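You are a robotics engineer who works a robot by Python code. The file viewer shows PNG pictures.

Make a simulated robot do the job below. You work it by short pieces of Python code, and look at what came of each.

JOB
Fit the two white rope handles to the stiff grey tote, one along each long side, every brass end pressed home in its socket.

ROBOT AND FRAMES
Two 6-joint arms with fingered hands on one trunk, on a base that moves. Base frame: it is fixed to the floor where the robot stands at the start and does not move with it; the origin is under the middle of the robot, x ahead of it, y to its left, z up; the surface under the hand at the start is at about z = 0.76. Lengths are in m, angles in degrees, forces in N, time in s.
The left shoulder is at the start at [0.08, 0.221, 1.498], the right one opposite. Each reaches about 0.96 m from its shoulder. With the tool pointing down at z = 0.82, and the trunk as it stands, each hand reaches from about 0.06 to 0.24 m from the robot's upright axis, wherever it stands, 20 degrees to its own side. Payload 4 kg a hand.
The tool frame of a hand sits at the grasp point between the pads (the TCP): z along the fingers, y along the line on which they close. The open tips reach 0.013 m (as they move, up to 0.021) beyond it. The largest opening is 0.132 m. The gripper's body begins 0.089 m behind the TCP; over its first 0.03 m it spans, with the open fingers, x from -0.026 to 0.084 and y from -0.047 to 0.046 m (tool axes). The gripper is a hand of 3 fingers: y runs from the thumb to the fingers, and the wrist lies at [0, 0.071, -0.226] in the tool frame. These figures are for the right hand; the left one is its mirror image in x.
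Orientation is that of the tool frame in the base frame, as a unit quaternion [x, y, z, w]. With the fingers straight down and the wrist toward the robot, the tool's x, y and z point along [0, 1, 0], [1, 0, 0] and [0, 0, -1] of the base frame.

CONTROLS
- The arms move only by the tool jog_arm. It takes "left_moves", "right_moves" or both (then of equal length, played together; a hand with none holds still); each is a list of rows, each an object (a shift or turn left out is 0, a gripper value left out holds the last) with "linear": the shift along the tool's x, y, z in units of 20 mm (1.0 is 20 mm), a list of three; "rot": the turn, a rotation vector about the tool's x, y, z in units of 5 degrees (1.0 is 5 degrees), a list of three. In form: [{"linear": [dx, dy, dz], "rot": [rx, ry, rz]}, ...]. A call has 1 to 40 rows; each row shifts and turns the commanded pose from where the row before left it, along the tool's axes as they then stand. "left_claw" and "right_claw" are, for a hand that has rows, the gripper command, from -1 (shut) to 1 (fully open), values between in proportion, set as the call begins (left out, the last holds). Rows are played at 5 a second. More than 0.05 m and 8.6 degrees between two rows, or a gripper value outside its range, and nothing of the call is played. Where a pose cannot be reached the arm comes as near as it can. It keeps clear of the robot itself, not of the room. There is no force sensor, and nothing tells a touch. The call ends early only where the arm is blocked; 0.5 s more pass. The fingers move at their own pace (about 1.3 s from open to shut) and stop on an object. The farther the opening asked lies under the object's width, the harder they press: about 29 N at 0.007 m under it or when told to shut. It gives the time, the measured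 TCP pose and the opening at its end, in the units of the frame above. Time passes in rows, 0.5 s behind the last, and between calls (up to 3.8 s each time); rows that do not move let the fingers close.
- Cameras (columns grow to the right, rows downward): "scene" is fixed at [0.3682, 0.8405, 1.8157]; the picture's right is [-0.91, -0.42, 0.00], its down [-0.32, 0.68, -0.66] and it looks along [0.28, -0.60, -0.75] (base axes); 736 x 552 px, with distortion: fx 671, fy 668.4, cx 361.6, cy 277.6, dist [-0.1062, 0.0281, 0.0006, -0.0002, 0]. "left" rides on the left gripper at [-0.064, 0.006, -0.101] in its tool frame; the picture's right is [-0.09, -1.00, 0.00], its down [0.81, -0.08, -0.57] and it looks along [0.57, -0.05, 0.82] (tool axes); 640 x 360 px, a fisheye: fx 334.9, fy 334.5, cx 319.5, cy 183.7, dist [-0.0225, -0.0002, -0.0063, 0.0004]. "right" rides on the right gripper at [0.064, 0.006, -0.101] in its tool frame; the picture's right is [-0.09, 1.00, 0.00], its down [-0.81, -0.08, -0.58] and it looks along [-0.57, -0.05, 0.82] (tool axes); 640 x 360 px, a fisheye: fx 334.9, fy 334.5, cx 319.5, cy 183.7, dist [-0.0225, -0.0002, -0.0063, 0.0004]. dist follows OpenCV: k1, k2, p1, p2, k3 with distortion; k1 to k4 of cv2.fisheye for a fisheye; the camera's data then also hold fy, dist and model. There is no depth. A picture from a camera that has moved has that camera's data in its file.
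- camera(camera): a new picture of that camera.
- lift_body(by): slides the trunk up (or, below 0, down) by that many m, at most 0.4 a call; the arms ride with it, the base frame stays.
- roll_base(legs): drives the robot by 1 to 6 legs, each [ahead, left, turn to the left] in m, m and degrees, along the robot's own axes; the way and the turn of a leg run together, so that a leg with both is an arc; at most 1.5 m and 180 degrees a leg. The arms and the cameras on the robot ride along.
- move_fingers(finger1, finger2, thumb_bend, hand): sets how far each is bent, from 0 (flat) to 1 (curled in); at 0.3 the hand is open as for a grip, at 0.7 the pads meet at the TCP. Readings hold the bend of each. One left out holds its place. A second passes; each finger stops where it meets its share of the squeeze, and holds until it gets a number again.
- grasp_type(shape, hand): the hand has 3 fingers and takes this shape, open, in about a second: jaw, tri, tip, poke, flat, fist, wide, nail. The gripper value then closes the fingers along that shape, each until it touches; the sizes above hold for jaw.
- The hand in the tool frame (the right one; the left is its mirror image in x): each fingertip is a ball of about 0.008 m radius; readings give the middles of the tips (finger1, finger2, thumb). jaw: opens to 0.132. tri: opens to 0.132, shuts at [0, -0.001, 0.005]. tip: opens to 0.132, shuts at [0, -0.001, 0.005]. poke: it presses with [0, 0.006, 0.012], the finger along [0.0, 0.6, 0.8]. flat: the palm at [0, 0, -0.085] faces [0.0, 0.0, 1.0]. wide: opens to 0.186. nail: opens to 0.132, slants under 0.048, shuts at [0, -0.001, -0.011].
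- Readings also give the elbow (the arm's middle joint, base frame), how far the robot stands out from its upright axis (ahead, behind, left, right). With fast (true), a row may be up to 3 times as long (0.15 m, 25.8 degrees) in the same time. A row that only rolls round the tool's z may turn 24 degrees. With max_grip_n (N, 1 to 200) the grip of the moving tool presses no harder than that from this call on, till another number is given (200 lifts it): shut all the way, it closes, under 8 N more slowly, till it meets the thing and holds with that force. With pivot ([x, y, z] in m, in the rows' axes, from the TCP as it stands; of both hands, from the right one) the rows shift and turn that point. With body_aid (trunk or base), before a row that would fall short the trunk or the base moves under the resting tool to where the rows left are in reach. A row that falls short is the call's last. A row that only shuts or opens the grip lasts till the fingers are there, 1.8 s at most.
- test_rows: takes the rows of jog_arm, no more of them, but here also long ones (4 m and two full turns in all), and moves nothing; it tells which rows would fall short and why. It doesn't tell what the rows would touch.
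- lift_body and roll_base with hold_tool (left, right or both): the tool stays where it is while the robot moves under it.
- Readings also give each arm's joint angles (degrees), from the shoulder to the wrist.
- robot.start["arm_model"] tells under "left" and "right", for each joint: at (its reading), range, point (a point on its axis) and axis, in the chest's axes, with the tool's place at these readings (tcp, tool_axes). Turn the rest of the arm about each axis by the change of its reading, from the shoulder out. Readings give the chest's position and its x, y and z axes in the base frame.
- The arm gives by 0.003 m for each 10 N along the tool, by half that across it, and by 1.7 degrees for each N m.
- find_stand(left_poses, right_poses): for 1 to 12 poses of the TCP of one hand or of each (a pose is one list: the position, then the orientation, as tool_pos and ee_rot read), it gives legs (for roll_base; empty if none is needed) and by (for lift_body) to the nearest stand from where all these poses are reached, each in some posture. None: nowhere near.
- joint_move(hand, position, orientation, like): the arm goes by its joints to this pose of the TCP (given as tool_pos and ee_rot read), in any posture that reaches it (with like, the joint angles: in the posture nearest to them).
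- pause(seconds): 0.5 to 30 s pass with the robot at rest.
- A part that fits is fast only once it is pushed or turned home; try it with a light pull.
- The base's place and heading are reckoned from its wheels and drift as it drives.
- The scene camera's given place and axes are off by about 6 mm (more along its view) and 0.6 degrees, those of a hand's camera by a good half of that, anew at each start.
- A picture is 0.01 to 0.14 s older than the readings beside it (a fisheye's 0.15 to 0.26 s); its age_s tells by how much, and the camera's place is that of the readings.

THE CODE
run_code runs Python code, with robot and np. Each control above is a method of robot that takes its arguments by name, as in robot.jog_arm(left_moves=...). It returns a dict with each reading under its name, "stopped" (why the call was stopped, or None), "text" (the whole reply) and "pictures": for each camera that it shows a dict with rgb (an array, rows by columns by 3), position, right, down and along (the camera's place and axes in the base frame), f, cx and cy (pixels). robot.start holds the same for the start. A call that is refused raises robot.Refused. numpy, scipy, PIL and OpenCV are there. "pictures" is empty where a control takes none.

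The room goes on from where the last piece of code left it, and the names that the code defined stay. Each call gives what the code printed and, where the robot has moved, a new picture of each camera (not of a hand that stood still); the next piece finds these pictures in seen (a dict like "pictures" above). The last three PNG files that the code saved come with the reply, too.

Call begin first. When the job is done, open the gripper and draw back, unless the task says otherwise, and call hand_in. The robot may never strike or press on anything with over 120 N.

Request:
begin()

```text
The code runs in /workdir/runs/start0.
time: 0.0
left_tool_pos: [0.7297, 0.2216, 0.9682]
left_ee_rot: [0.685, 0.685, 0.175, 0.175]
left_grip_width: 0.1319
left_shape: jaw
left_bend: [0.3, 0.3, 0.3]
left_fingertips: [[-0.0126, 0.0741, 0.0055], [0.0108, 0.0738, 0.0049], [0.0001, -0.0751, 0.0039]]
left_joint angles: [0.0, 36.6, 0.0, 56.8, 0.0, -104.6, 0.0]
left_elbow: [0.3353, 0.2229, 1.2215]
right_tool_pos: [0.6814, -0.0274, 1.0936]
right_ee_rot: [0.707, 0.707, 0.0, 0.0]
right_grip_width: 0.1318
right_shape: jaw
right_bend: [0.3, 0.3, 0.3]
right_fingertips: [[0.012, 0.074, 0.005], [-0.0126, 0.0741, 0.0044], [-0.0006, -0.0741, 0.0037]]
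right_joint angles: [-16.2, 75.4, 0.0, 0.7, 11.3, -114.3, 17.3]
right_elbow: [0.4366, -0.117, 1.4417]
trunk travel left (down, up): [-0.751, 0.089]
robot x, y, heading: [0.0003, 0.0011, -0.2]
stands out: [0.815, 0.29, 0.293, 0.309]
chest position: [0.0056, 0.001, 1.4981]
chest axes: [[1.0, 0.0, -0.004], [0.0, 1.0, -0.0006], [0.004, 0.0006, 1.0]]
at 0 s; pictures: scene, right, left
```

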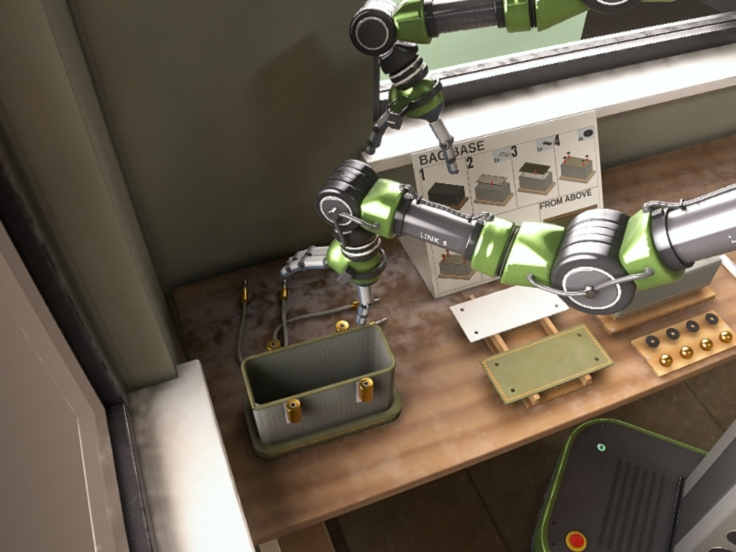

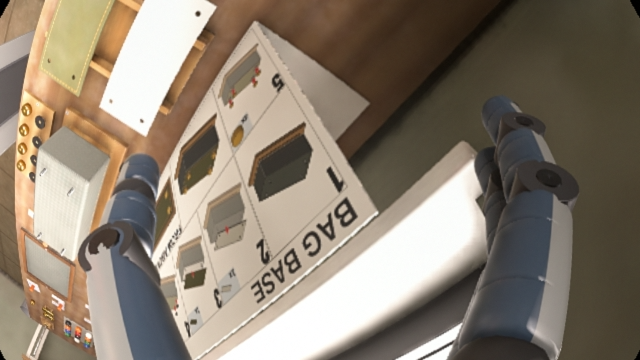

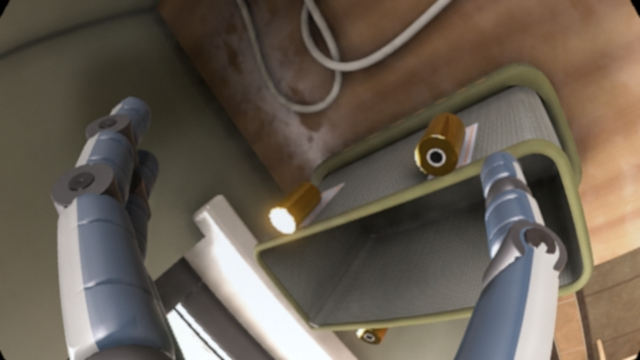

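```python
from PIL import Image
import cv2, json
print(robot.start.keys())
for k,v in robot.start['pictures'].items():
    print(k,{a:(b if a!='rgb' else b.shape) for a,b in v.items()})
print(json.dumps(robot.start['arm_model'],default=lambda o:np.array(o).tolist()))
im=Image.fromarray(robot.start['pictures']['scene']['rgb'])
im.crop((200,240,440,480)).resize((1080,1080),Image.LANCZOS).save('a.png')
im.crop((400,100,640,320)).resize((1080,990),Image.LANCZOS).save('b.png')
```

```text
dict_keys(['stopped', 'text', 'time', 'left_tool_pos', 'left_ee_rot', 'left_grip_width', 'left_shape', 'left_bend', 'left_fingertips', 'left_joint angles', 'left_elbow', 'right_tool_pos', 'right_ee_rot', 'right_grip_width', 'right_shape', 'right_bend', 'right_fingertips', 'right_joint angles', 'right_elbow', 'trunk travel left (down, up)', 'robot x, y, heading', 'stands out', 'chest position', 'chest axes', 'pictures', 'arm_model'])
scene {'position': array([0.3682, 0.8405, 1.8157]), 'right': array([-0.9064, -0.4225,  0.    ]), 'down': array([-0.3184,  0.6832, -0.6571]), 'along': array([ 0.2776, -0.5956, -0.7538]), 'f': 671.0, 'cx': 361.6, 'cy': 277.6, 'fy': 668.4, 'dist': array([-0.1062,  0.0281,  0.0006, -0.0002,  0.    ]), 'model': 'radial', 'age_s': 0.084, 'rgb': (552, 736, 3)}
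right {'position': array([0.6876, 0.0378, 1.1948]), 'right': array([ 0.9956, -0.0939, -0.0025]), 'down': array([-0.0754, -0.8139,  0.5761]), 'along': array([-0.0561, -0.5734, -0.8174]), 'f': 334.9, 'cx': 319.5, 'cy': 183.7, 'fy': 334.5, 'dist': array([-0.0225, -0.0002, -0.0063,  0.0004]), 'model': 'fisheye', 'age_s': 0.194, 'rgb': (360, 640, 3)}
left {'position': array([0.6848, 0.1575, 1.0589]), 'right': array([-0.8745, -0.0933, -0.4758]), 'down': array([-0.3413,  0.8155,  0.4673]), 'along': array([ 0.3445,  0.5711, -0.7451]), 'f': 334.9, 'cx': 319.5, 'cy': 183.7, 'fy': 334.5, 'dist': array([-0.0225, -0.0002, -0.0063,  0.0004]), 'model': 'fisheye', 'age_s': 0.193, 'rgb': (360, 640, 3)}
{"left": {"at": [0.0, 36.61, 0.0, 56.79, 0.0, -104.58, 0.0], "range": [[-107.0, 107.0], [-66.0, 124.0], [0.0, 0.0], [2.0, 147.0], [-164.0, 164.0], [-115.0, 115.0], [-172.0, 172.0]], "point": [[0.0736, 0.2199, 0.1042], [0.074, 0.2199, 0.0006], [0.1415, 0.22, -0.0895], [0.3292, 0.2201, -0.2768], [0.4408, 0.2201, -0.3078], [0.6729, 0.2201, -0.2931], [0.6596, 0.2201, -0.3618]], "axis": [[-0.004, -0.0006, 1.0], [0.0, -1.0, -0.0006], [0.0, 0.0, 0.0], [0.0, -1.0, -0.0006], [-0.998, 0.0001, -0.0632], [0.0, -1.0, -0.0007], [0.1901, -0.0007, 0.9818]], "slides": [false, false, false, false, false, false, false], "tcp": [0.7206, 0.2202, -0.5246], "tool_axes": [[0.0, 1.0, 0.0007], [0.8743, -0.0004, 0.4855], [0.4855, 0.0006, -0.8743]]}, "right": {"at": [-16.19, 75.38, 0.0, 0.67, 11.3, -114.29, 17.27], "range": [[-107.0, 107.0], [-66.0, 124.0], [0.0, 0.0], [2.0, 147.0], [-164.0, 164.0], [-115.0, 115.0], [-172.0, 172.0]], "point": [[0.0736, -0.2218, 0.1039], [0.074, -0.2217, 0.0003], [0.1787, -0.1914, -0.0276], [0.4319, -0.1179, -0.0561], [0.5254, -0.0908, -0.1189], [0.7424, -0.0278, -0.1741], [0.6978, -0.0278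, -0.2281]], "axis": [[0.004, 0.0006, -1.0], [0.2788, -0.9604, 0.0005], [0.0, 0.0, 0.0], [0.2788, -0.9604, 0.0005], [0.933, 0.2707, -0.2372], [0.2288, -0.9548, -0.1898], [-0.637, 0.0006, -0.7708]], "slides": [false, false, false, false, false, false, false], "tcp": [0.6733, -0.0277, -0.4002], "tool_axes": [[0.0, 1.0, 0.0007], [1.0, 0.0, 0.0075], [0.0075, 0.0007, -1.0]]}}
at 0 s; pictures: a.png, b.png
```

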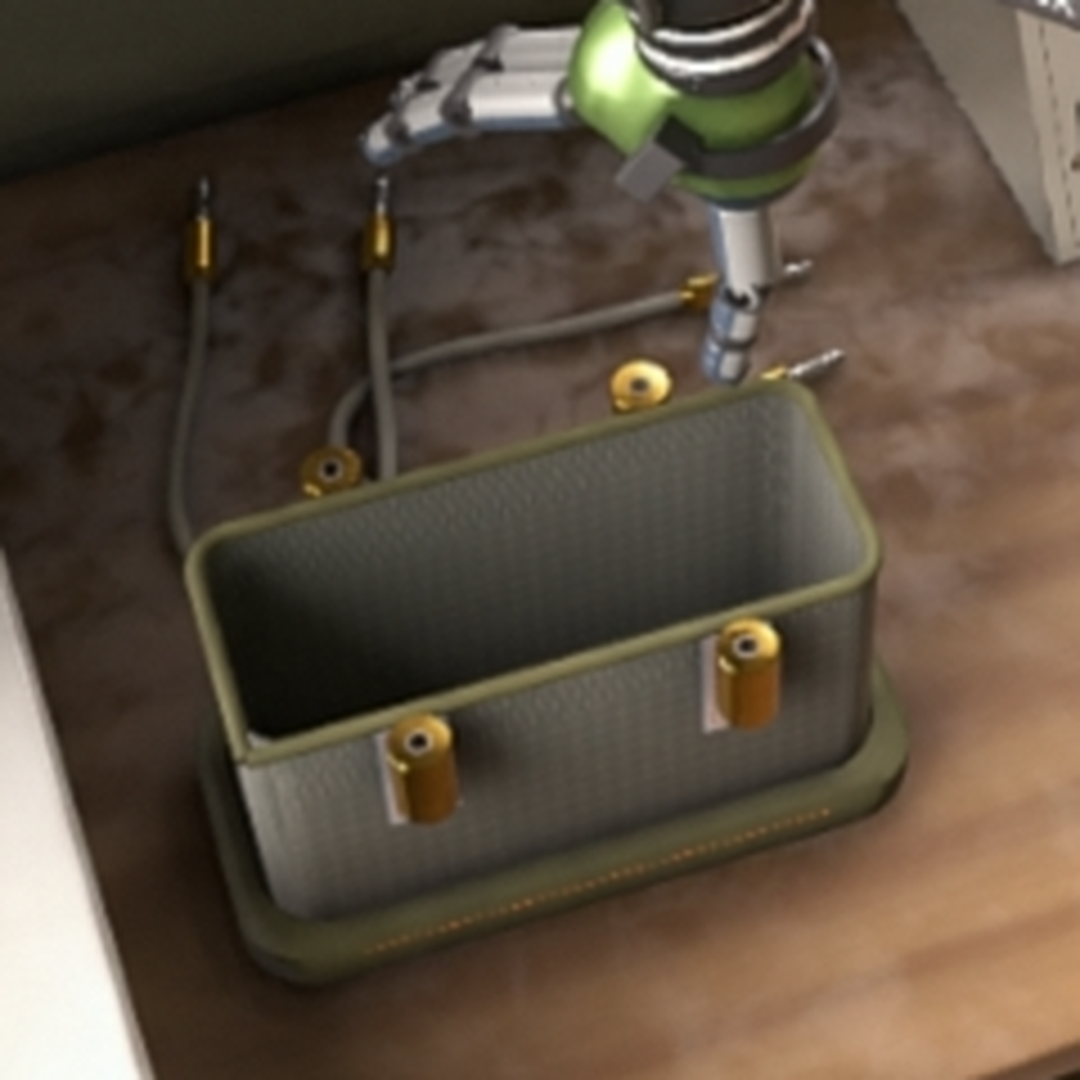

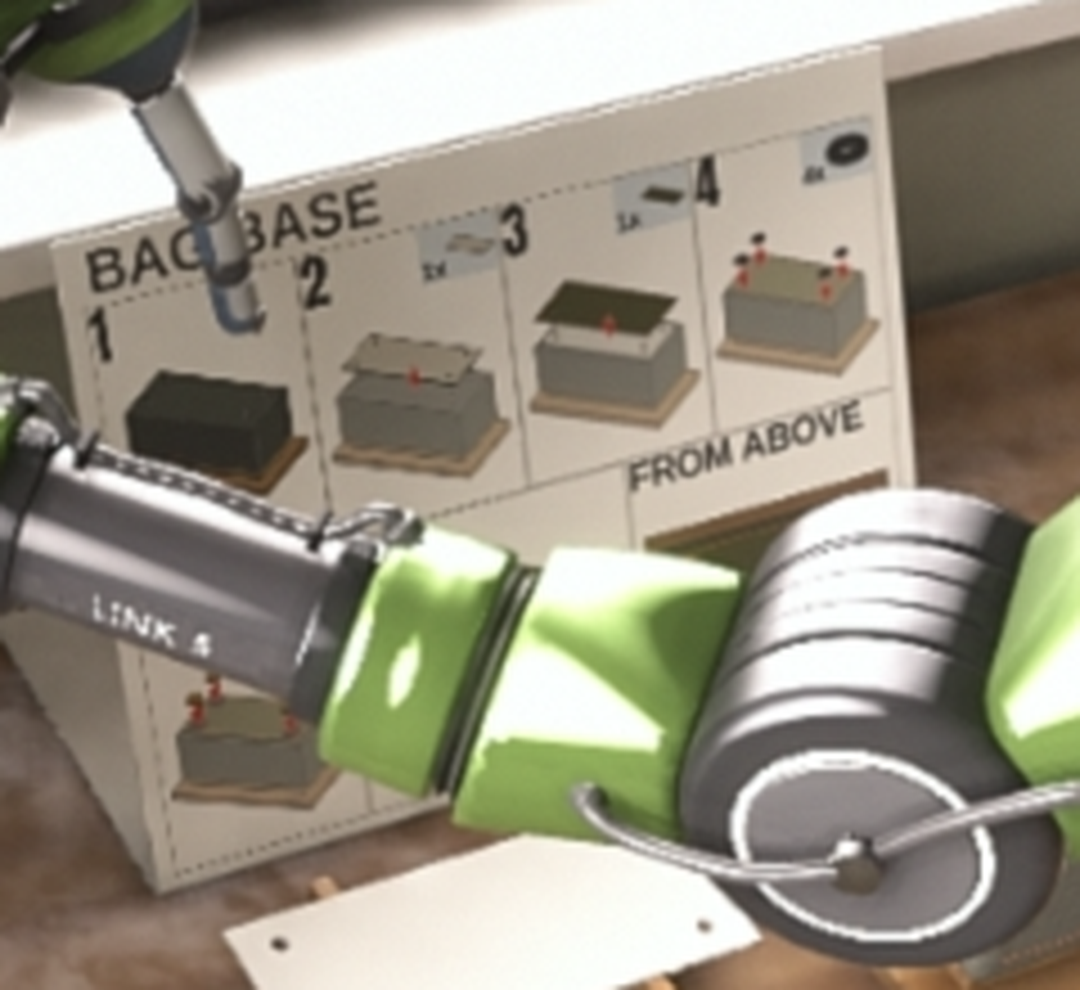

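```python
from scipy.spatial.transform import Rotation as Rot
np.set_printoptions(precision=4,suppress=True,linewidth=160)
def Kmat(c): return np.array([[c['f'],0,c['cx']],[0,c['fy'],c['cy']],[0,0,1.]])
def camR(c): return np.array([c['right'],c['down'],c['along']]).T
def ray(c,u,v):
    p=np.array([[[u,v]]],float)
    if c['model']=='fisheye':
        x=(u-c['cx'])/c['f']; y=(v-c['cy'])/c['fy']; td=np.hypot(x,y); t=td; k=c['dist']
        for _ in range(20):
            t=td/(1+k[0]*t**2+k[1]*t**4+k[2]*t**6+k[3]*t**8)
        s=np.sin(t)/max(td,1e-9); d=np.array([x*s,y*s,np.cos(t)])
    else:
        n=cv2.undistortPoints(p,Kmat(c),np.array(c['dist']))[0,0]; d=np.array([n[0],n[1],1])
    d=camR(c)@d
    return np.array(c['position']),d/np.linalg.norm(d)
def proj(c,P):
    q=camR(c).T@(np.array(P)-c['position'])
    if c['model']=='fisheye':
        r=np.hypot(q[0],q[1]); t=np.arctan2(r,q[2]); k=c['dist']
        td=t*(1+k[0]*t**2+k[1]*t**4+k[2]*t**6+k[3]*t**8)
        return np.array([c['cx']+c['f']*td*q[0]/max(r,1e-12),c['cy']+c['fy']*td*q[1]/max(r,1e-12)])
    return cv2.projectPoints(q.reshape(1,3),np.zeros(3),np.zeros(3),Kmat(c),np.array(c['dist']))[0].ravel()
def onz(c,u,v,z):
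    o,d=ray(c,u,v); return o+d*(z-o[2])/d[2]
def tri(obs):
    A=np.zeros((3,3));b=np.zeros(3)
    for c,u,v in obs:
        o,d=ray(c,u,v); M=np.eye(3)-np.outer(d,d); A+=M;b+=M@o
    P=np.linalg.solve(A,b)
    return P,[np.round(proj(c,P)-[u,v],1) for c,u,v in obs]
def crop(c,box,s,name,grid=0):
    im=Image.fromarray(c['rgb']).crop(box); im=im.resize((int(im.width*s),int(im.height*s)),Image.BICUBIC)
    if grid:
        a=np.array(im)
        for x in range((box[0]//grid+1)*grid,box[2],grid):
            X=int((x+.5-box[0])*s); cv2.line(a,(X,0),(X,10),(0,255,255),1); cv2.putText(a,str(x),(X-12,22),0,.4,(0,255,255),1)
        for y in range((box[1]//grid+1)*grid,box[3],grid):
            Y=int((y+.5-box[1])*s); cv2.line(a,(0,Y),(10,Y),(0,255,255),1); cv2.putText(a,str(y),(12,Y+4),0,.4,(0,255,255),1)
        im=Image.fromarray(a)
    im.save(name)
S0=robot.start['pictures']['scene'];L0=robot.start['pictures']['left'];R0=robot.start['pictures']['right']
f=lambda X,Y:(200+X/4.5-.5,240+Y/4.5-.5)
print('sock far right',tri([(S0,*f(640,384)),(L0,436,157)]))
print('sock far left',tri([(S0,*f(331,467)),(L0,282,220)]))
print('sock near left',tri([(S0,*f(419,740)),(L0,370,337)]))
for n,p in dict(A1tip=(205,182),A1b=(202,280),A2tip=(383,175),A2b=(378,268),B1tip=(810,266),B1b=(682,296),B2tip=(843,355),B2b=(765,378)).items():
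    print(n,onz(S0,*f(*p),0.767))
for n,p in dict(tc1=(174,289),tc2=(256,545),edge=(545,440),edge2=(730,365),sign1=(436,297),sign0=(398,240),tray1=(264,458),tray2=(402,412)).items():
    print(n,onz(S0,*p,0.76))
```

```text
sock far right (array([0.6914, 0.2322, 0.9049]), [array([-1.3, -0.3]), array([4.3, 0.2])])
sock far left (array([0.7776, 0.3153, 0.9074]), [array([-1.3, -1.1]), array([3.9, 0.7])])
sock near left (array([0.691 , 0.4041, 0.9076]), [array([-0.9, -0.4]), array([1.7, 0.2])])
A1tip [0.9707 0.1198 0.767 ]
A1b [0.9413 0.1704 0.767 ]
A2tip [0.8982 0.0813 0.767 ]
A2b [0.873  0.1308 0.767 ]
B1tip [0.6978 0.0478 0.767 ]
B1b [0.7424 0.0877 0.767 ]
B2tip [0.6642 0.0879 0.767 ]
B2b [0.6899 0.1138 0.767 ]
tc1 [1.0963 0.1991 0.76  ]
tc2 [0.6711 0.5828 0.76  ]
edge [0.3082 0.2128 0.76  ]
edge2 [ 0.0173 -0.0908  0.76  ]
sign1 [ 0.5973 -0.01    0.76  ]
sign0 [ 0.731  -0.1271  0.76  ]
tray1 [0.7348 0.4473 0.76  ]
tray2 [0.5569 0.2651 0.76  ]
at 0 s; pictures: none, as the robot has not moved
```

```python
AM=robot.start['arm_model']
JI=[0,1,3,4,5,6]
def fk_chest(h,q):
    m=AM[h]; R=np.eye(3); t=np.zeros(3); pts=[]
    for i in range(7):
        p=np.array(m['point'][i]); pts.append(R@p+t)
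        if i==2: continue
        a=np.array(m['axis'][i]); a=a/np.linalg.norm(a)
        Ri=Rot.from_rotvec(a*np.radians(q[i]-m['at'][i])).as_matrix()
        t=t+R@(p-Ri@p); R=R@Ri
    return R@np.array(m['tcp'])+t, R@np.array(m['tool_axes']).T, np.array(pts)
for h in ['left','right']:
    p,R,pts=fk_chest(h,[0]*7); print(h,p,'\n',R,'\n',pts)
    p,R,pts=fk_chest(h,robot.start[h+'_joint angles']); print(np.array(robot.start['chest axes']).T@p+robot.start['chest position'],robot.start[h+'_tool_pos'])
crop(S0,(0,0,736,552),2,'a.png',50)
crop(L0,(200,0,600,360),3,'b.png',50)
for z in (0,.1,.2,.3):
    print(z,[onz(S0,*p,z) for p in [(585,422),(610,420),(700,448),(540,545),(577,541)]])
```

```text
left [ 0.1684  0.2204 -0.9343] 
 [[ 0.0001  0.7636  0.6458]
 [ 1.     -0.0005  0.0004]
 [ 0.0006  0.6458 -0.7636]] 
 [[ 0.0736  0.2199  0.1042]
 [ 0.074   0.2199  0.0006]
 [ 0.0745  0.22   -0.112 ]
 [ 0.1134  0.2202 -0.3743]
 [ 0.0759  0.2202 -0.4838]
 [ 0.0768  0.2204 -0.7164]
 [ 0.077   0.2203 -0.7864]]
[0.724  0.2209 0.9704] [0.7297, 0.2216, 0.9682]
right [ 0.1685 -0.2212 -0.9347] 
 [[-0.0001  0.7635  0.6459]
 [ 1.     -0.0003  0.0005]
 [ 0.0006  0.6459 -0.7635]] 
 [[ 0.0736 -0.2218  0.1039]
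 [ 0.074  -0.2217  0.0003]
 [ 0.0745 -0.2217 -0.1122]
 [ 0.1135 -0.2215 -0.3745]
 [ 0.076  -0.2215 -0.4841]
 [ 0.0769 -0.2213 -0.7167]
 [ 0.0772 -0.2213 -0.7868]]
[ 0.6775 -0.0268  1.0956] [0.6814, -0.0274, 1.0936]
0 [array([ 0.1678, -0.3496,  0.    ]), array([ 0.0976, -0.3885,  0.    ]), array([-0.1783, -0.4054,  0.    ]), array([0.1912, 0.0758, 0.    ]), array([0.1008, 0.0241, 0.    ])]
0.1 [array([ 0.1788, -0.2841,  0.1   ]), array([ 0.1125, -0.3208,  0.1   ]), array([-0.1482, -0.3368,  0.1   ]), array([0.201 , 0.1179, 0.1   ]), array([0.1155, 0.069 , 0.1   ])]
0.2 [array([ 0.1898, -0.2185,  0.2   ]), array([ 0.1274, -0.2531,  0.2   ]), array([-0.1181, -0.2682,  0.2   ]), array([0.2107, 0.16  , 0.2   ]), array([0.1302, 0.114 , 0.2   ])]
0.3 [array([ 0.2009, -0.153 ,  0.3   ]), array([ 0.1423, -0.1854,  0.3   ]), array([-0.088 , -0.1995,  0.3   ]), array([0.2205, 0.2021, 0.3   ]), array([0.145, 0.159, 0.3  ])]
at 0 s; pictures: a.png, b.png
```

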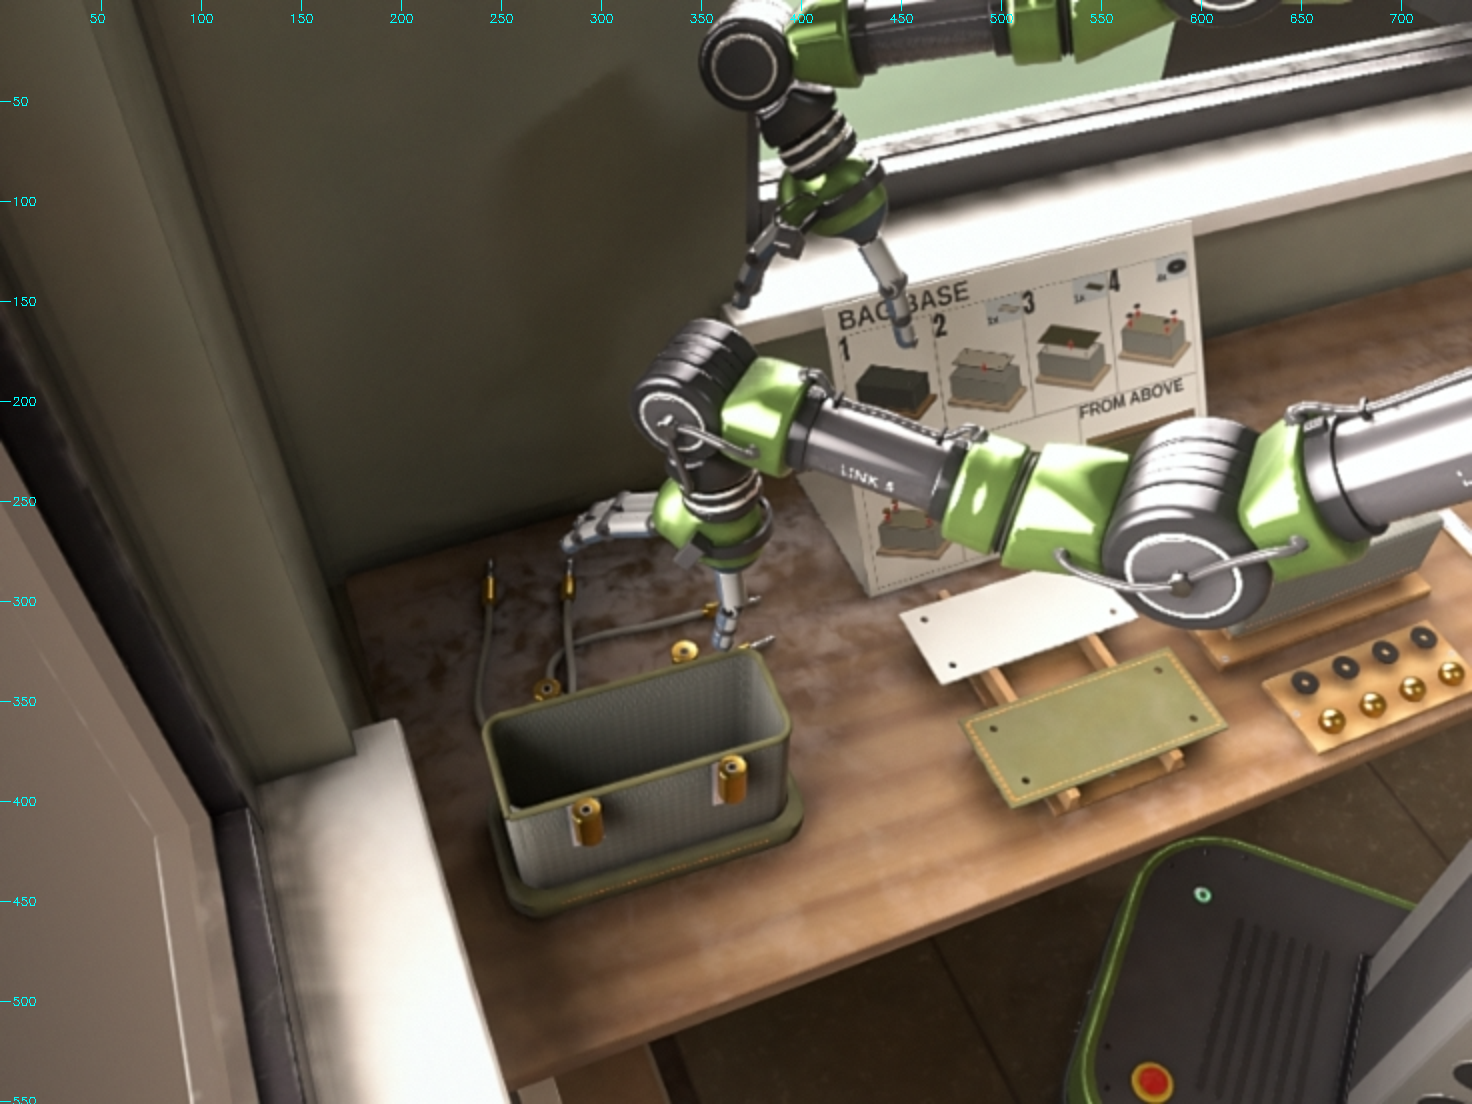

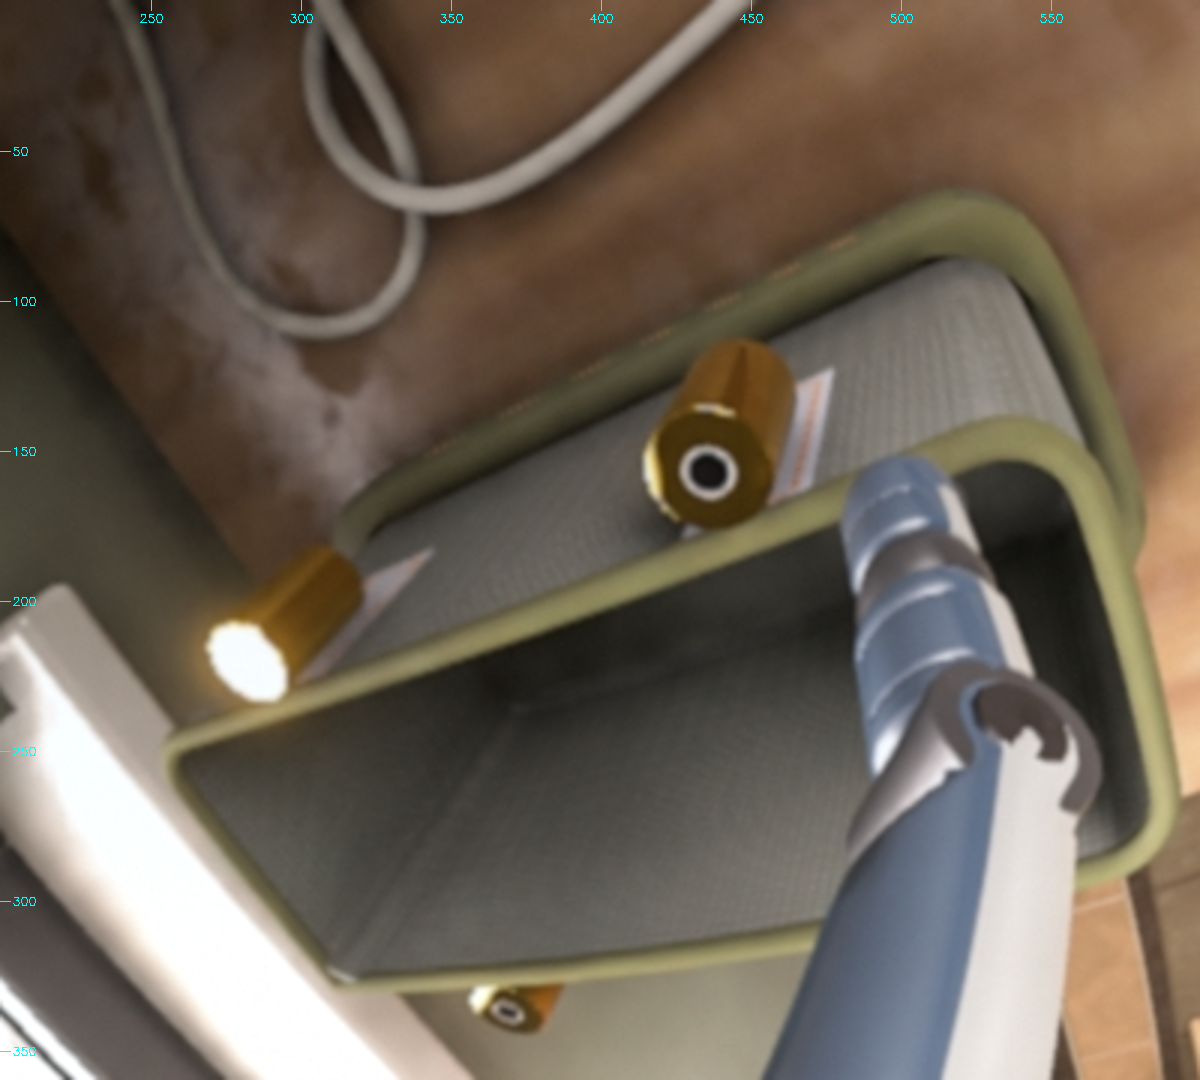

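```python
TH=np.radians(-44.5)
RT=Rot.from_euler('z',TH).as_matrix()   # table frame -> base frame
def T2B(p): return RT@np.array(p,float)
def B2T(p): return RT.T@np.array(p,float)
def Rx(a): return Rot.from_euler('x',a,degrees=True).as_matrix()
def Ry(a):
    a=np.radians(a);c,s=np.cos(a),np.sin(a);return np.array([[c,0,s],[0,1,0],[-s,0,c]])
def Rz(a):
    a=np.radians(a);c,s=np.cos(a),np.sin(a);return np.array([[c,-s,0],[s,c,0],[0,0,1]])
RZ0=np.array([[0,.7636,.6458],[1,0,0],[0,.6458,-.7636]]); WT=np.array([0,.071,-.226])
U0=np.array([.039,0,-.375]);F0=np.array([-.0366,0,-.342])
LIM=np.array([[-107,107],[-66,124],[0,0],[2,147],[-164,164],[-115,115],[-172,172.]])
def wrap(a): return (a+180)%360-180
def ik(h,p,R,stand):
    # p,R in the same frame as stand=(x,y,heading,chest z). returns list of (q,margin,S,E,W)
    sg=1 if h=='left' else -1
    Rc=Rz(stand[2]); S=np.array([stand[0],stand[1],stand[3]])+Rc@np.array([.079,.2205*sg,0])
    W=p+R@WT; w=Rc.T@(W-S); out=[]
    l1=np.linalg.norm(U0);l2=np.linalg.norm(F0);d=np.linalg.norm(w)
    if d>l1+l2-1e-4: return out
    a1=np.degrees(np.arctan2(U0[0],-U0[2]));a2=np.degrees(np.arctan2(F0[0],-F0[2]))
    be=np.degrees(np.arccos(np.clip((d*d-l1*l1-l2*l2)/(2*l1*l2),-1,1)))
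    al=np.degrees(np.arccos(np.clip((d*d+l1*l1-l2*l2)/(2*l1*d),-1,1)))
    for back in (0,1):
        yaw=wrap(np.degrees(np.arctan2(w[1],w[0]))+180*back); r=np.hypot(w[0],w[1])*(1-2*back)
        if abs(yaw)>107: continue
        el=np.degrees(np.arctan2(r,-w[2])); j2=el-al-a1; j4=be+a1-a2
        Rf=Rc@Rz(yaw)@Ry(-(j2+j4)); M=Rf.T@R@RZ0.T
        E=S+Rc@Rz(yaw)@Ry(-j2)@U0
        for s in (1,-1):
            b=s*np.arccos(np.clip(M[2,2],-1,1))
            a=np.degrees(np.arctan2(s*M[1,2],s*M[0,2])); c=np.degrees(np.arctan2(s*M[2,1],-s*M[2,0]))
            q=np.array([yaw*sg,j2,0,j4,a*sg,-np.degrees(b),c*sg])
            mg=np.minimum(q-LIM[:,0],LIM[:,1]-q)[JI]; mg[2]=min(q[3]-15,147-q[3])
            out.append((q,mg.min(),S,E,W))
    return out
ST=dict(robot.start)
def upd(r):
    global ST
    for k,v in r.items():
        if k!='pictures': ST[k]=v
    if r.get('stopped'): print('STOPPED:',r['stopped'])
    return r
def pose(h):  # table frame
    return B2T(ST[h+'_tool_pos']), RT.T@Rot.from_quat(ST[h+'_ee_rot']).as_matrix()
def stand():
    x,y,hd=ST['robot x, y, heading']; p=B2T([x,y,0]); return (p[0],p[1],hd-np.degrees(TH),ST['chest position'][2])
def Tcam(c):
    c=dict(c)
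    for k in ('position','right','down','along'): c[k]=B2T(c[k])
    return c
for h in ('left','right'):
    print(ST[h+'_joint angles'],[(np.round(s[0],1),round(s[1])) for s in ik(h,*pose(h),stand())])
S0,L0,R0=[Tcam(robot.start['pictures'][k]) for k in('scene','left','right')]
print(stand(),S0['position'])
print('side sill corner',tri([(S0,199,360),(L0,221,195)]))
print('rim near left',tri([(S0,254,408),(L0,311,328)]))
print('rim far left',tri([(S0,243,363),(L0,256,252)]))
print('rim far right',tri([(S0,377,325),(L0,544,143)]))
print('rim near right',tri([(S0,394,365),(L0,586,283)]))
print('sign top left',tri([(S0,412,154),(R0,379,213)]))
print('sign bot left',tri([(S0,436,297),(R0,255,20)]))
print('sign back',onz(R0,370,103,.76),'sign top right',onz(S0,596,111,1.0))
print('back sill corner',tri([(S0,362,155),(R0,467,141)]))
for z in (.2,.25,.3): print('column',[np.round(T2B(onz(S0,*p,z)),3) for p in [(683,478),(672,551),(600,419),(540,545),(700,450)]])
print('table',[onz(S0,*p,.76) for p in [(174,289),(256,545),(545,440),(730,365),(735,135)]])
```

```text
[0.0, 36.6, 0.0, 56.8, 0.0, -104.6, 0.0] [(array([   0.2,   37.8,    0. ,   54.2,   -0. , -103.5,   -0. ]), 11), (array([  0.2,  37.8,   0. ,  54.2, 180. , 103.5, 180. ]), -16)]
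[-16.2, 75.4, 0.0, 0.7, 11.3, -114.3, 17.3] []
(np.float64(-0.0005570250559835814), np.float64(0.000994848273359555), np.float64(44.3), 1.4981) [-0.3265  0.8576  1.8157]
side sill corner (array([0.3747, 0.8927, 0.8579]), [array([0.6, 0.8]), array([-1.6, -0.4])])
rim near left (array([0.2252, 0.8315, 0.9071]), [array([-1.7, -1. ]), array([3.2, 0.4])])
rim far left (array([0.3156, 0.8266, 0.904 ]), [array([-1.5, -1.4]), array([3.9, 0.7])])
rim far right (array([0.3122, 0.5948, 0.8998]), [array([-2.3,  0.2]), array([ 7.4, -0.7])])
rim near right (array([0.2214, 0.5974, 0.9064]), [array([-0.4,  0.1]), array([ 1., -0.])])
sign top left (array([0.6045, 0.4068, 0.9985]), [array([-0.8,  0.4]), array([-1.5,  1.7])])
sign bot left (array([0.4306, 0.4155, 0.7636]), [array([-1.1,  0.3]), array([-1.5,  1.2])])
sign back [0.6241 0.4216 0.76  ] sign top right [ 0.6054 -0.0202  1.    ]
back sill corner (array([0.5974, 0.5032, 1.0236]), [array([4. , 2.3]), array([13.,  1.])])
column [array([-0.087, -0.161,  0.2  ]), array([-0.092,  0.045,  0.2  ]), array([ 0.154, -0.245,  0.2  ]), array([0.211, 0.16 , 0.2  ]), array([-0.119, -0.262,  0.2  ])]
column [array([-0.073, -0.13 ,  0.25 ]), array([-0.077,  0.07 ,  0.25 ]), array([ 0.16 , -0.211,  0.25 ]), array([0.216, 0.181, 0.25 ]), array([-0.104, -0.228,  0.25 ])]
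column [array([-0.059, -0.099,  0.3  ]), array([-0.063,  0.095,  0.3  ]), array([ 0.167, -0.178,  0.3  ]), array([0.22 , 0.202, 0.3  ]), array([-0.089, -0.194,  0.3  ])]
table [array([0.6423, 0.9104, 0.76  ]), array([0.0702, 0.8861, 0.76  ]), array([0.0706, 0.3678, 0.76  ]), array([ 0.076 , -0.0527,  0.76  ]), array([ 0.6623, -0.5838,  0.76  ])]
at 0 s; pictures: none, as the robot has not moved
```

```python
def mkrows(p0,R0_,wps,lin=.03,ang=6.):
    rows=[];poses=[];p=np.array(p0,float);R=np.array(R0_)
    for (p1,R1) in wps:
        p1=np.array(p1,float); rv=Rot.from_matrix(R.T@R1).as_rotvec()
        n=max(1,int(np.ceil(max(np.linalg.norm(p1-p)/lin,np.degrees(np.linalg.norm(rv))/ang)-1e-6)))
        dp=(p1-p)/n; dR=Rot.from_rotvec(rv/n).as_matrix()
        for i in range(n):
            rows.append({'linear':(R.T@dp/.02).tolist(),'rot':(np.degrees(rv/n)/5).tolist()})
            p=p+dp;R=R@dR;poses.append((p.copy(),R.copy()))
    return rows,poses
def track(h,poses,st=None,q0=None):
    st=st or stand(); q=np.array(ST[h+'_joint angles'] if q0 is None else q0,float); out=[]
    for p,R in poses:
        s=ik(h,p,R,st)
        if not s: out.append(None); continue
        b=min(s,key=lambda s:np.abs(s[0]-q).max()); out.append(b+(np.abs(b[0]-q).max(),)); q=b[0]
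    return out
def check(h,wps,lin=.03,ang=6.,st=None):
    rows,poses=mkrows(*pose(h),wps,lin,ang); t=track(h,poses,st)
    ok=[x for x in t if x is not None]
    print(h,len(rows),'rows; unreachable',len(t)-len(ok),'min margin',round(min(x[1] for x in ok),1) if ok else None,'max jump',round(max(x[5] for x in ok),1) if ok else None,'end q',np.round(t[-1][0]) if t[-1] else None, 'W',np.round(t[-1][4],3) if t[-1] else None)
    return rows
def show(h):
    p,R=pose(h); print(h,'p',p,'x',np.round(R[:,0],3),'z',np.round(R[:,2],3),'w',ST[h+'_grip_width'],'q',ST[h+'_joint angles'])
def go(h,wps,lin=.03,ang=6.,claw=None,**kw):
    rows,poses=mkrows(*pose(h),wps,lin,ang)
    for i in range(0,len(rows),40):
        a={h+'_moves':rows[i:i+40]}
        if claw is not None:a[h+'_claw']=claw
        r=upd(robot.jog_arm(**a,**kw))
        if r['stopped']: print(r['text']); break
    p,R=pose(h); print('err mm',np.round((p-wps[-1][0])*1000,1),'deg',round(np.degrees(Rot.from_matrix(R.T@wps[-1][1]).magnitude()),2)); show(h)
    return r
def cam(n):
    r=robot.camera(camera=n); upd(r); return Tcam(r['pictures'][n])
def Rzy(z,y):
    z=np.array(z,float);z/=np.linalg.norm(z);y=np.array(y,float);y-=z*(y@z);y/=np.linalg.norm(y);return np.array([np.cross(y,z),y,z]).T
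def Rzx(z,x):
    z=np.array(z,float);z/=np.linalg.norm(z);x=np.array(x,float);x-=z*(x@z);x/=np.linalg.norm(x);return np.array([x,np.cross(z,x),z]).T
Rp=RT.T@Rzy([1,0,-.35],[0,0,1])
wr=[(B2T([.60,-.16,1.2]),RT.T@Rzy([.6,0,-1],[1,0,0])),(B2T([.52,-.25,1.2]),Rp)]
rows=check('right',wr)
print(robot.test_rows(right_moves=rows)['text'])
```

```text
right 14 rows; unreachable 0 min margin -34.0 max jump 47.2 end q [   7.   -8.    0.  144.    4. -106.   -5.] W [0.411 0.053 1.342]
right hand would fall short: row 1, 2, 3, 4, 5, 6, 7, 8, 9, 10, 11, 12, 13, 14 (row 1: joint 3, 5 at its end (1 is at the shoulder); short by 0.027 m and 4.0 degrees; another posture of the arm reaches the last pose; with body_aid the robot looks for a place from which the rows are in reach)
right fingertips at the last pose, as now bent (base frame): [[0.546, -0.238, 1.269], [0.546, -0.262, 1.269], [0.496, -0.25, 1.128]]
at 0 s; pictures: scene
```

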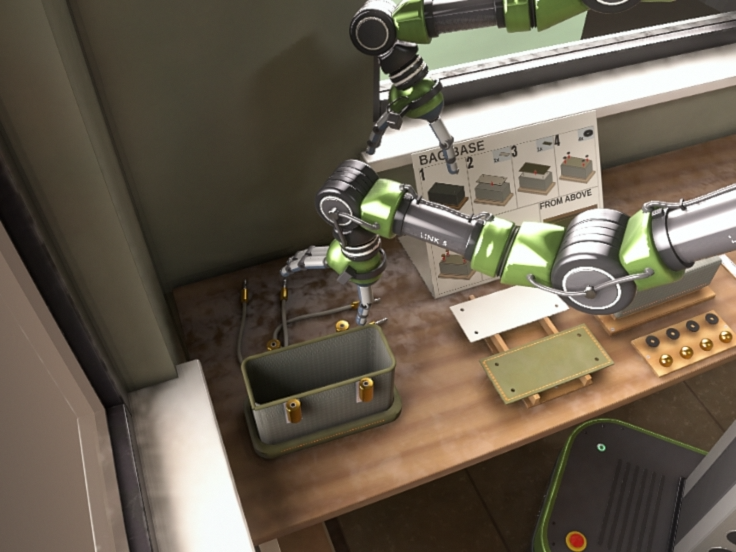

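```python
def fk(h,q,st=None):
    st=st or stand(); sg=1 if h=='left' else -1
    Rc=Rz(st[2]); S=np.array([st[0],st[1],st[3]])+Rc@np.array([.079,.2205*sg,0])
    R1=Rc@Rz(q[0]*sg); E=S+R1@Ry(-q[1])@U0; Rf=R1@Ry(-q[1]-q[3]); W=E+Rf@F0
    R=Rf@Rz(q[4]*sg)@Ry(-q[5])@Rz(q[6]*sg)@RZ0
    return W-R@WT,R,S,E,W
def curq(h):
    q=np.array(ST[h+'_joint angles'],float); s=ik(h,*pose(h),stand())
    if not s: return q
    b=min(s,key=lambda s:np.abs(s[0]-q).max())[0]
    return b if np.abs(b-q).max()<12 else q
def jpath(h,qs,step=5.,q0=None):
    q=curq(h) if q0 is None else q0; out=[]
    for q1 in qs:
        q1=np.array(q1,float); n=int(np.ceil(np.abs(q1-q).max()/step))
        for i in range(1,n+1): out.append(fk(h,q+(q1-q)*i/n)[:2])
        q=q1
    return out
wr=jpath('right',[[-12,55,0,40,8,-105,12],[0,10,0,100,0,-70,0]])
print(np.array([w[0] for w in wr]))
rows=check('right',wr,.04,8)
print(robot.test_rows(right_moves=rows)['text'])
```

```text
[[0.5168 0.4666 1.0902]
 [0.5301 0.4762 1.0845]
 [0.5431 0.4847 1.0801]
 [0.5556 0.4919 1.077 ]
 [0.5677 0.4979 1.0751]
 [0.5792 0.5027 1.0746]
 [0.59   0.5061 1.0753]
 [0.6002 0.5082 1.0772]
 [0.6144 0.5041 1.0679]
 [0.6275 0.4981 1.0606]
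 [0.6394 0.4902 1.0555]
 [0.6499 0.4806 1.0526]
 [0.6589 0.4693 1.052 ]
 [0.6663 0.4564 1.0536]
 [0.6721 0.442  1.0574]
 [0.6762 0.4262 1.0635]
 [0.6784 0.409  1.0718]
 [0.6788 0.3907 1.0823]
 [0.6773 0.3713 1.095 ]
 [0.6738 0.351  1.1098]]
right 20 rows; unreachable 1 min margin -4.7 max jump 17.8 end q [ -0.  10.   0. 100.   0. -70.  -0.] W [0.523 0.204 1.218]
right hand would fall short: row 5, 6, 7, 8, 9, 10, 11, 12, 13, 14, 15, 16, 17, 18, 19, 20 (row 5: joint 3 at its end (1 is at the shoulder); short by 0.011 m and 4.0 degrees; another posture of the arm reaches the last pose; with body_aid the robot looks for a place from which the rows are in reach)
right fingertips at the last pose, as now bent (base frame): [[0.741, -0.211, 1.183], [0.741, -0.235, 1.183], [0.715, -0.222, 1.036]]
at 0 s; pictures: scene
```

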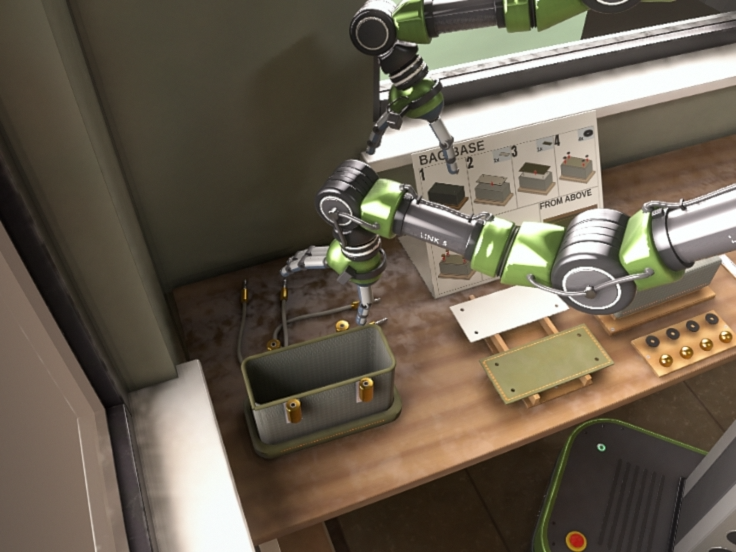

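```python
upd(robot.lift_body(by=0.07))
def roll_to(X,Y,H,**kw):
    x,y,hd,_=stand(); d=Rz(hd).T@np.array([X-x,Y-y,0]); 
    if abs(H-hd)<1.0 and False: pass
    legs=[]
    if np.hypot(d[0],d[1])>.002: legs.append([float(d[0]),float(d[1]),0.])
    if abs(H-hd)>.5: legs.append([0.,0.,float(H-hd)])
    r=upd(robot.roll_base(legs=legs,**kw)); print(np.round(stand(),3)); return r
r=roll_to(-0.30,0.0,stand()[2]); print(r['text'])
```

```text
[-0.306 -0.01  44.5    1.568]
time: 4.4
left_tool_pos: [0.506, 0.4291, 1.038]
left_ee_rot: [0.685, 0.686, 0.174, 0.175]
left_grip_width: 0.1319
left_shape: jaw
left_bend: [0.3, 0.3, 0.3]
left_fingertips: [[-0.0126, 0.0741, 0.0055], [0.0108, 0.0738, 0.0049], [0.0001, -0.0751, 0.0039]]
left_joint angles: [0.0, 36.7, 0.0, 56.7, 0.0, -104.6, 0.0]
left_elbow: [0.1102, 0.4293, 1.293]
right_tool_pos: [0.4607, 0.1825, 1.1619]
right_ee_rot: [0.706, 0.708, -0.001, -0.001]
right_grip_width: 0.1318
right_shape: jaw
right_bend: [0.3, 0.3, 0.3]
right_fingertips: [[0.012, 0.074, 0.005], [-0.0126, 0.0741, 0.0044], [-0.0006, -0.0741, 0.0037]]
right_joint angles: [-16.2, 75.0, 0.0, 1.6, 11.3, -114.9, 17.4]
right_elbow: [0.2157, 0.091, 1.5079]
trunk travel left (down, up): [-0.82, 0.02]
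robot x, y, heading: [-0.2254, 0.2075, 0.0]
stands out: [0.816, 0.29, 0.293, 0.309]
chest position: [-0.2151, 0.2076, 1.5683]
chest axes: [[1.0, 0.0016, -0.0043], [-0.0016, 1.0, -0.0003], [0.0043, 0.0003, 1.0]]
at 4 s; pictures: scene, right, left
```

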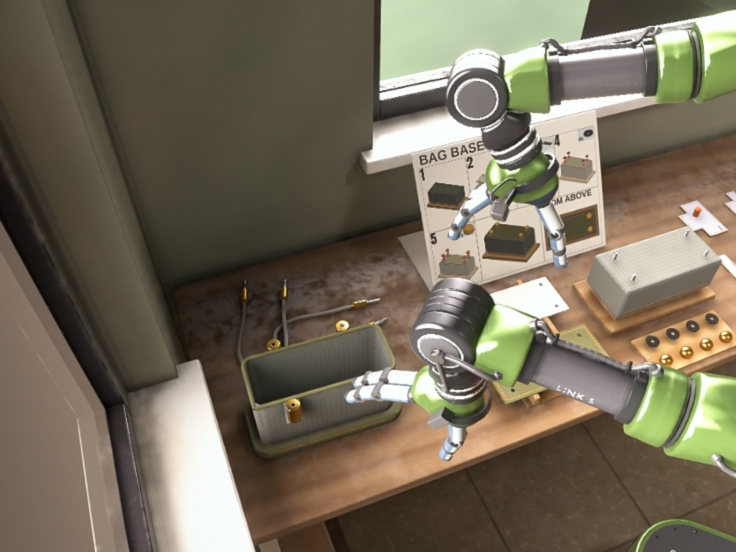

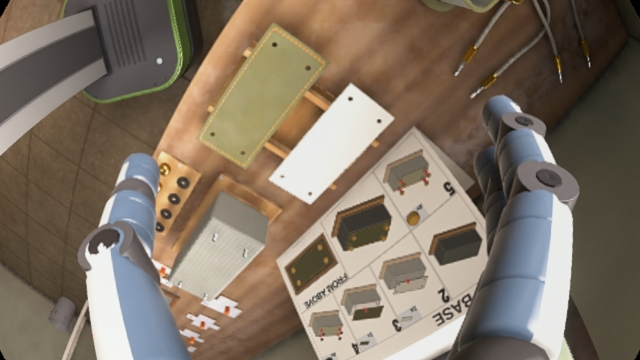

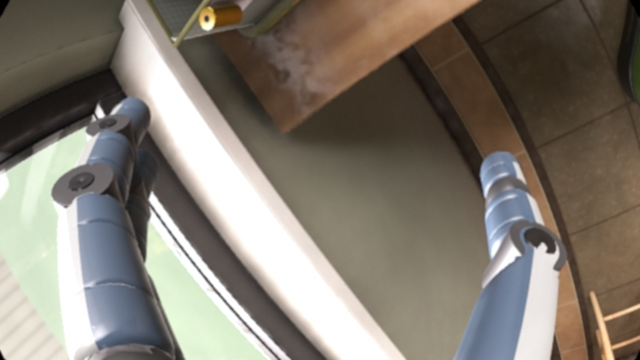

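```python
def jmove(h,q=None,p=None,R=None):
    if p is None: p,R=fk(h,q)[:2]
    a=dict(hand=h,position=T2B(p).tolist(),orientation=Rot.from_matrix(RT@R).as_quat().tolist())
    if q is not None: a['like']=[float(x) for x in q]
    r=upd(robot.joint_move(**a)); show(h); return r
qp=[5,-15,0,120,0,-55,0]
print(fk('right',qp))
r=jmove('right',qp); print(r['text'])
```

```text
(array([0.2957, 0.2104, 1.179 ]), array([[-0.6361, -0.003 ,  0.7717],
       [ 0.7716, -0.0025,  0.6361],
       [ 0.    ,  1.0001,  0.0039]]), array([-0.0953, -0.1119,  1.5683]), array([-0.1411, -0.1497,  1.196 ]), array([0.1211, 0.0665, 1.2491]))
right p [0.2949 0.2107 1.179 ] x [-0.635  0.772  0.   ] z [0.772 0.635 0.002] w 0.1318 q [5.0, -15.9, 0.0, 121.1, -0.1, -55.0, 0.2]
time: 9.4
left_tool_pos: [0.5051, 0.4289, 1.0371]
left_ee_rot: [0.685, 0.686, 0.174, 0.174]
left_grip_width: 0.1319
left_shape: jaw
left_bend: [0.3, 0.3, 0.3]
left_fingertips: [[-0.0126, 0.0741, 0.0055], [0.0108, 0.0738, 0.0049], [0.0001, -0.0751, 0.0039]]
left_joint angles: [0.0, 37.0, 0.0, 56.1, 0.0, -104.4, 0.0]
left_elbow: [0.1149, 0.4264, 1.2895]
right_tool_pos: [0.358, -0.0564, 1.179]
right_ee_rot: [0.521, 0.477, 0.478, 0.522]
right_grip_width: 0.1318
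right_shape: jaw
right_bend: [0.3, 0.3, 0.3]
right_fingertips: [[0.012, 0.074, 0.005], [-0.0126, 0.0741, 0.0044], [-0.0006, -0.0741, 0.0037]]
right_joint angles: [5.0, -15.9, 0.0, 121.1, -0.1, -55.0, 0.2]
right_elbow: [-0.2097, -0.0069, 1.1984]
trunk travel left (down, up): [-0.82, 0.02]
robot x, y, heading: [-0.2253, 0.2074, 0.0]
stands out: [0.807, 0.29, 0.292, 0.298]
chest position: [-0.2179, 0.2065, 1.5675]
chest axes: [[1.0, 0.0016, -0.0024], [-0.0016, 1.0, 0.0], [0.0024, 0.0, 1.0]]
at 9 s; pictures: scene, right
```

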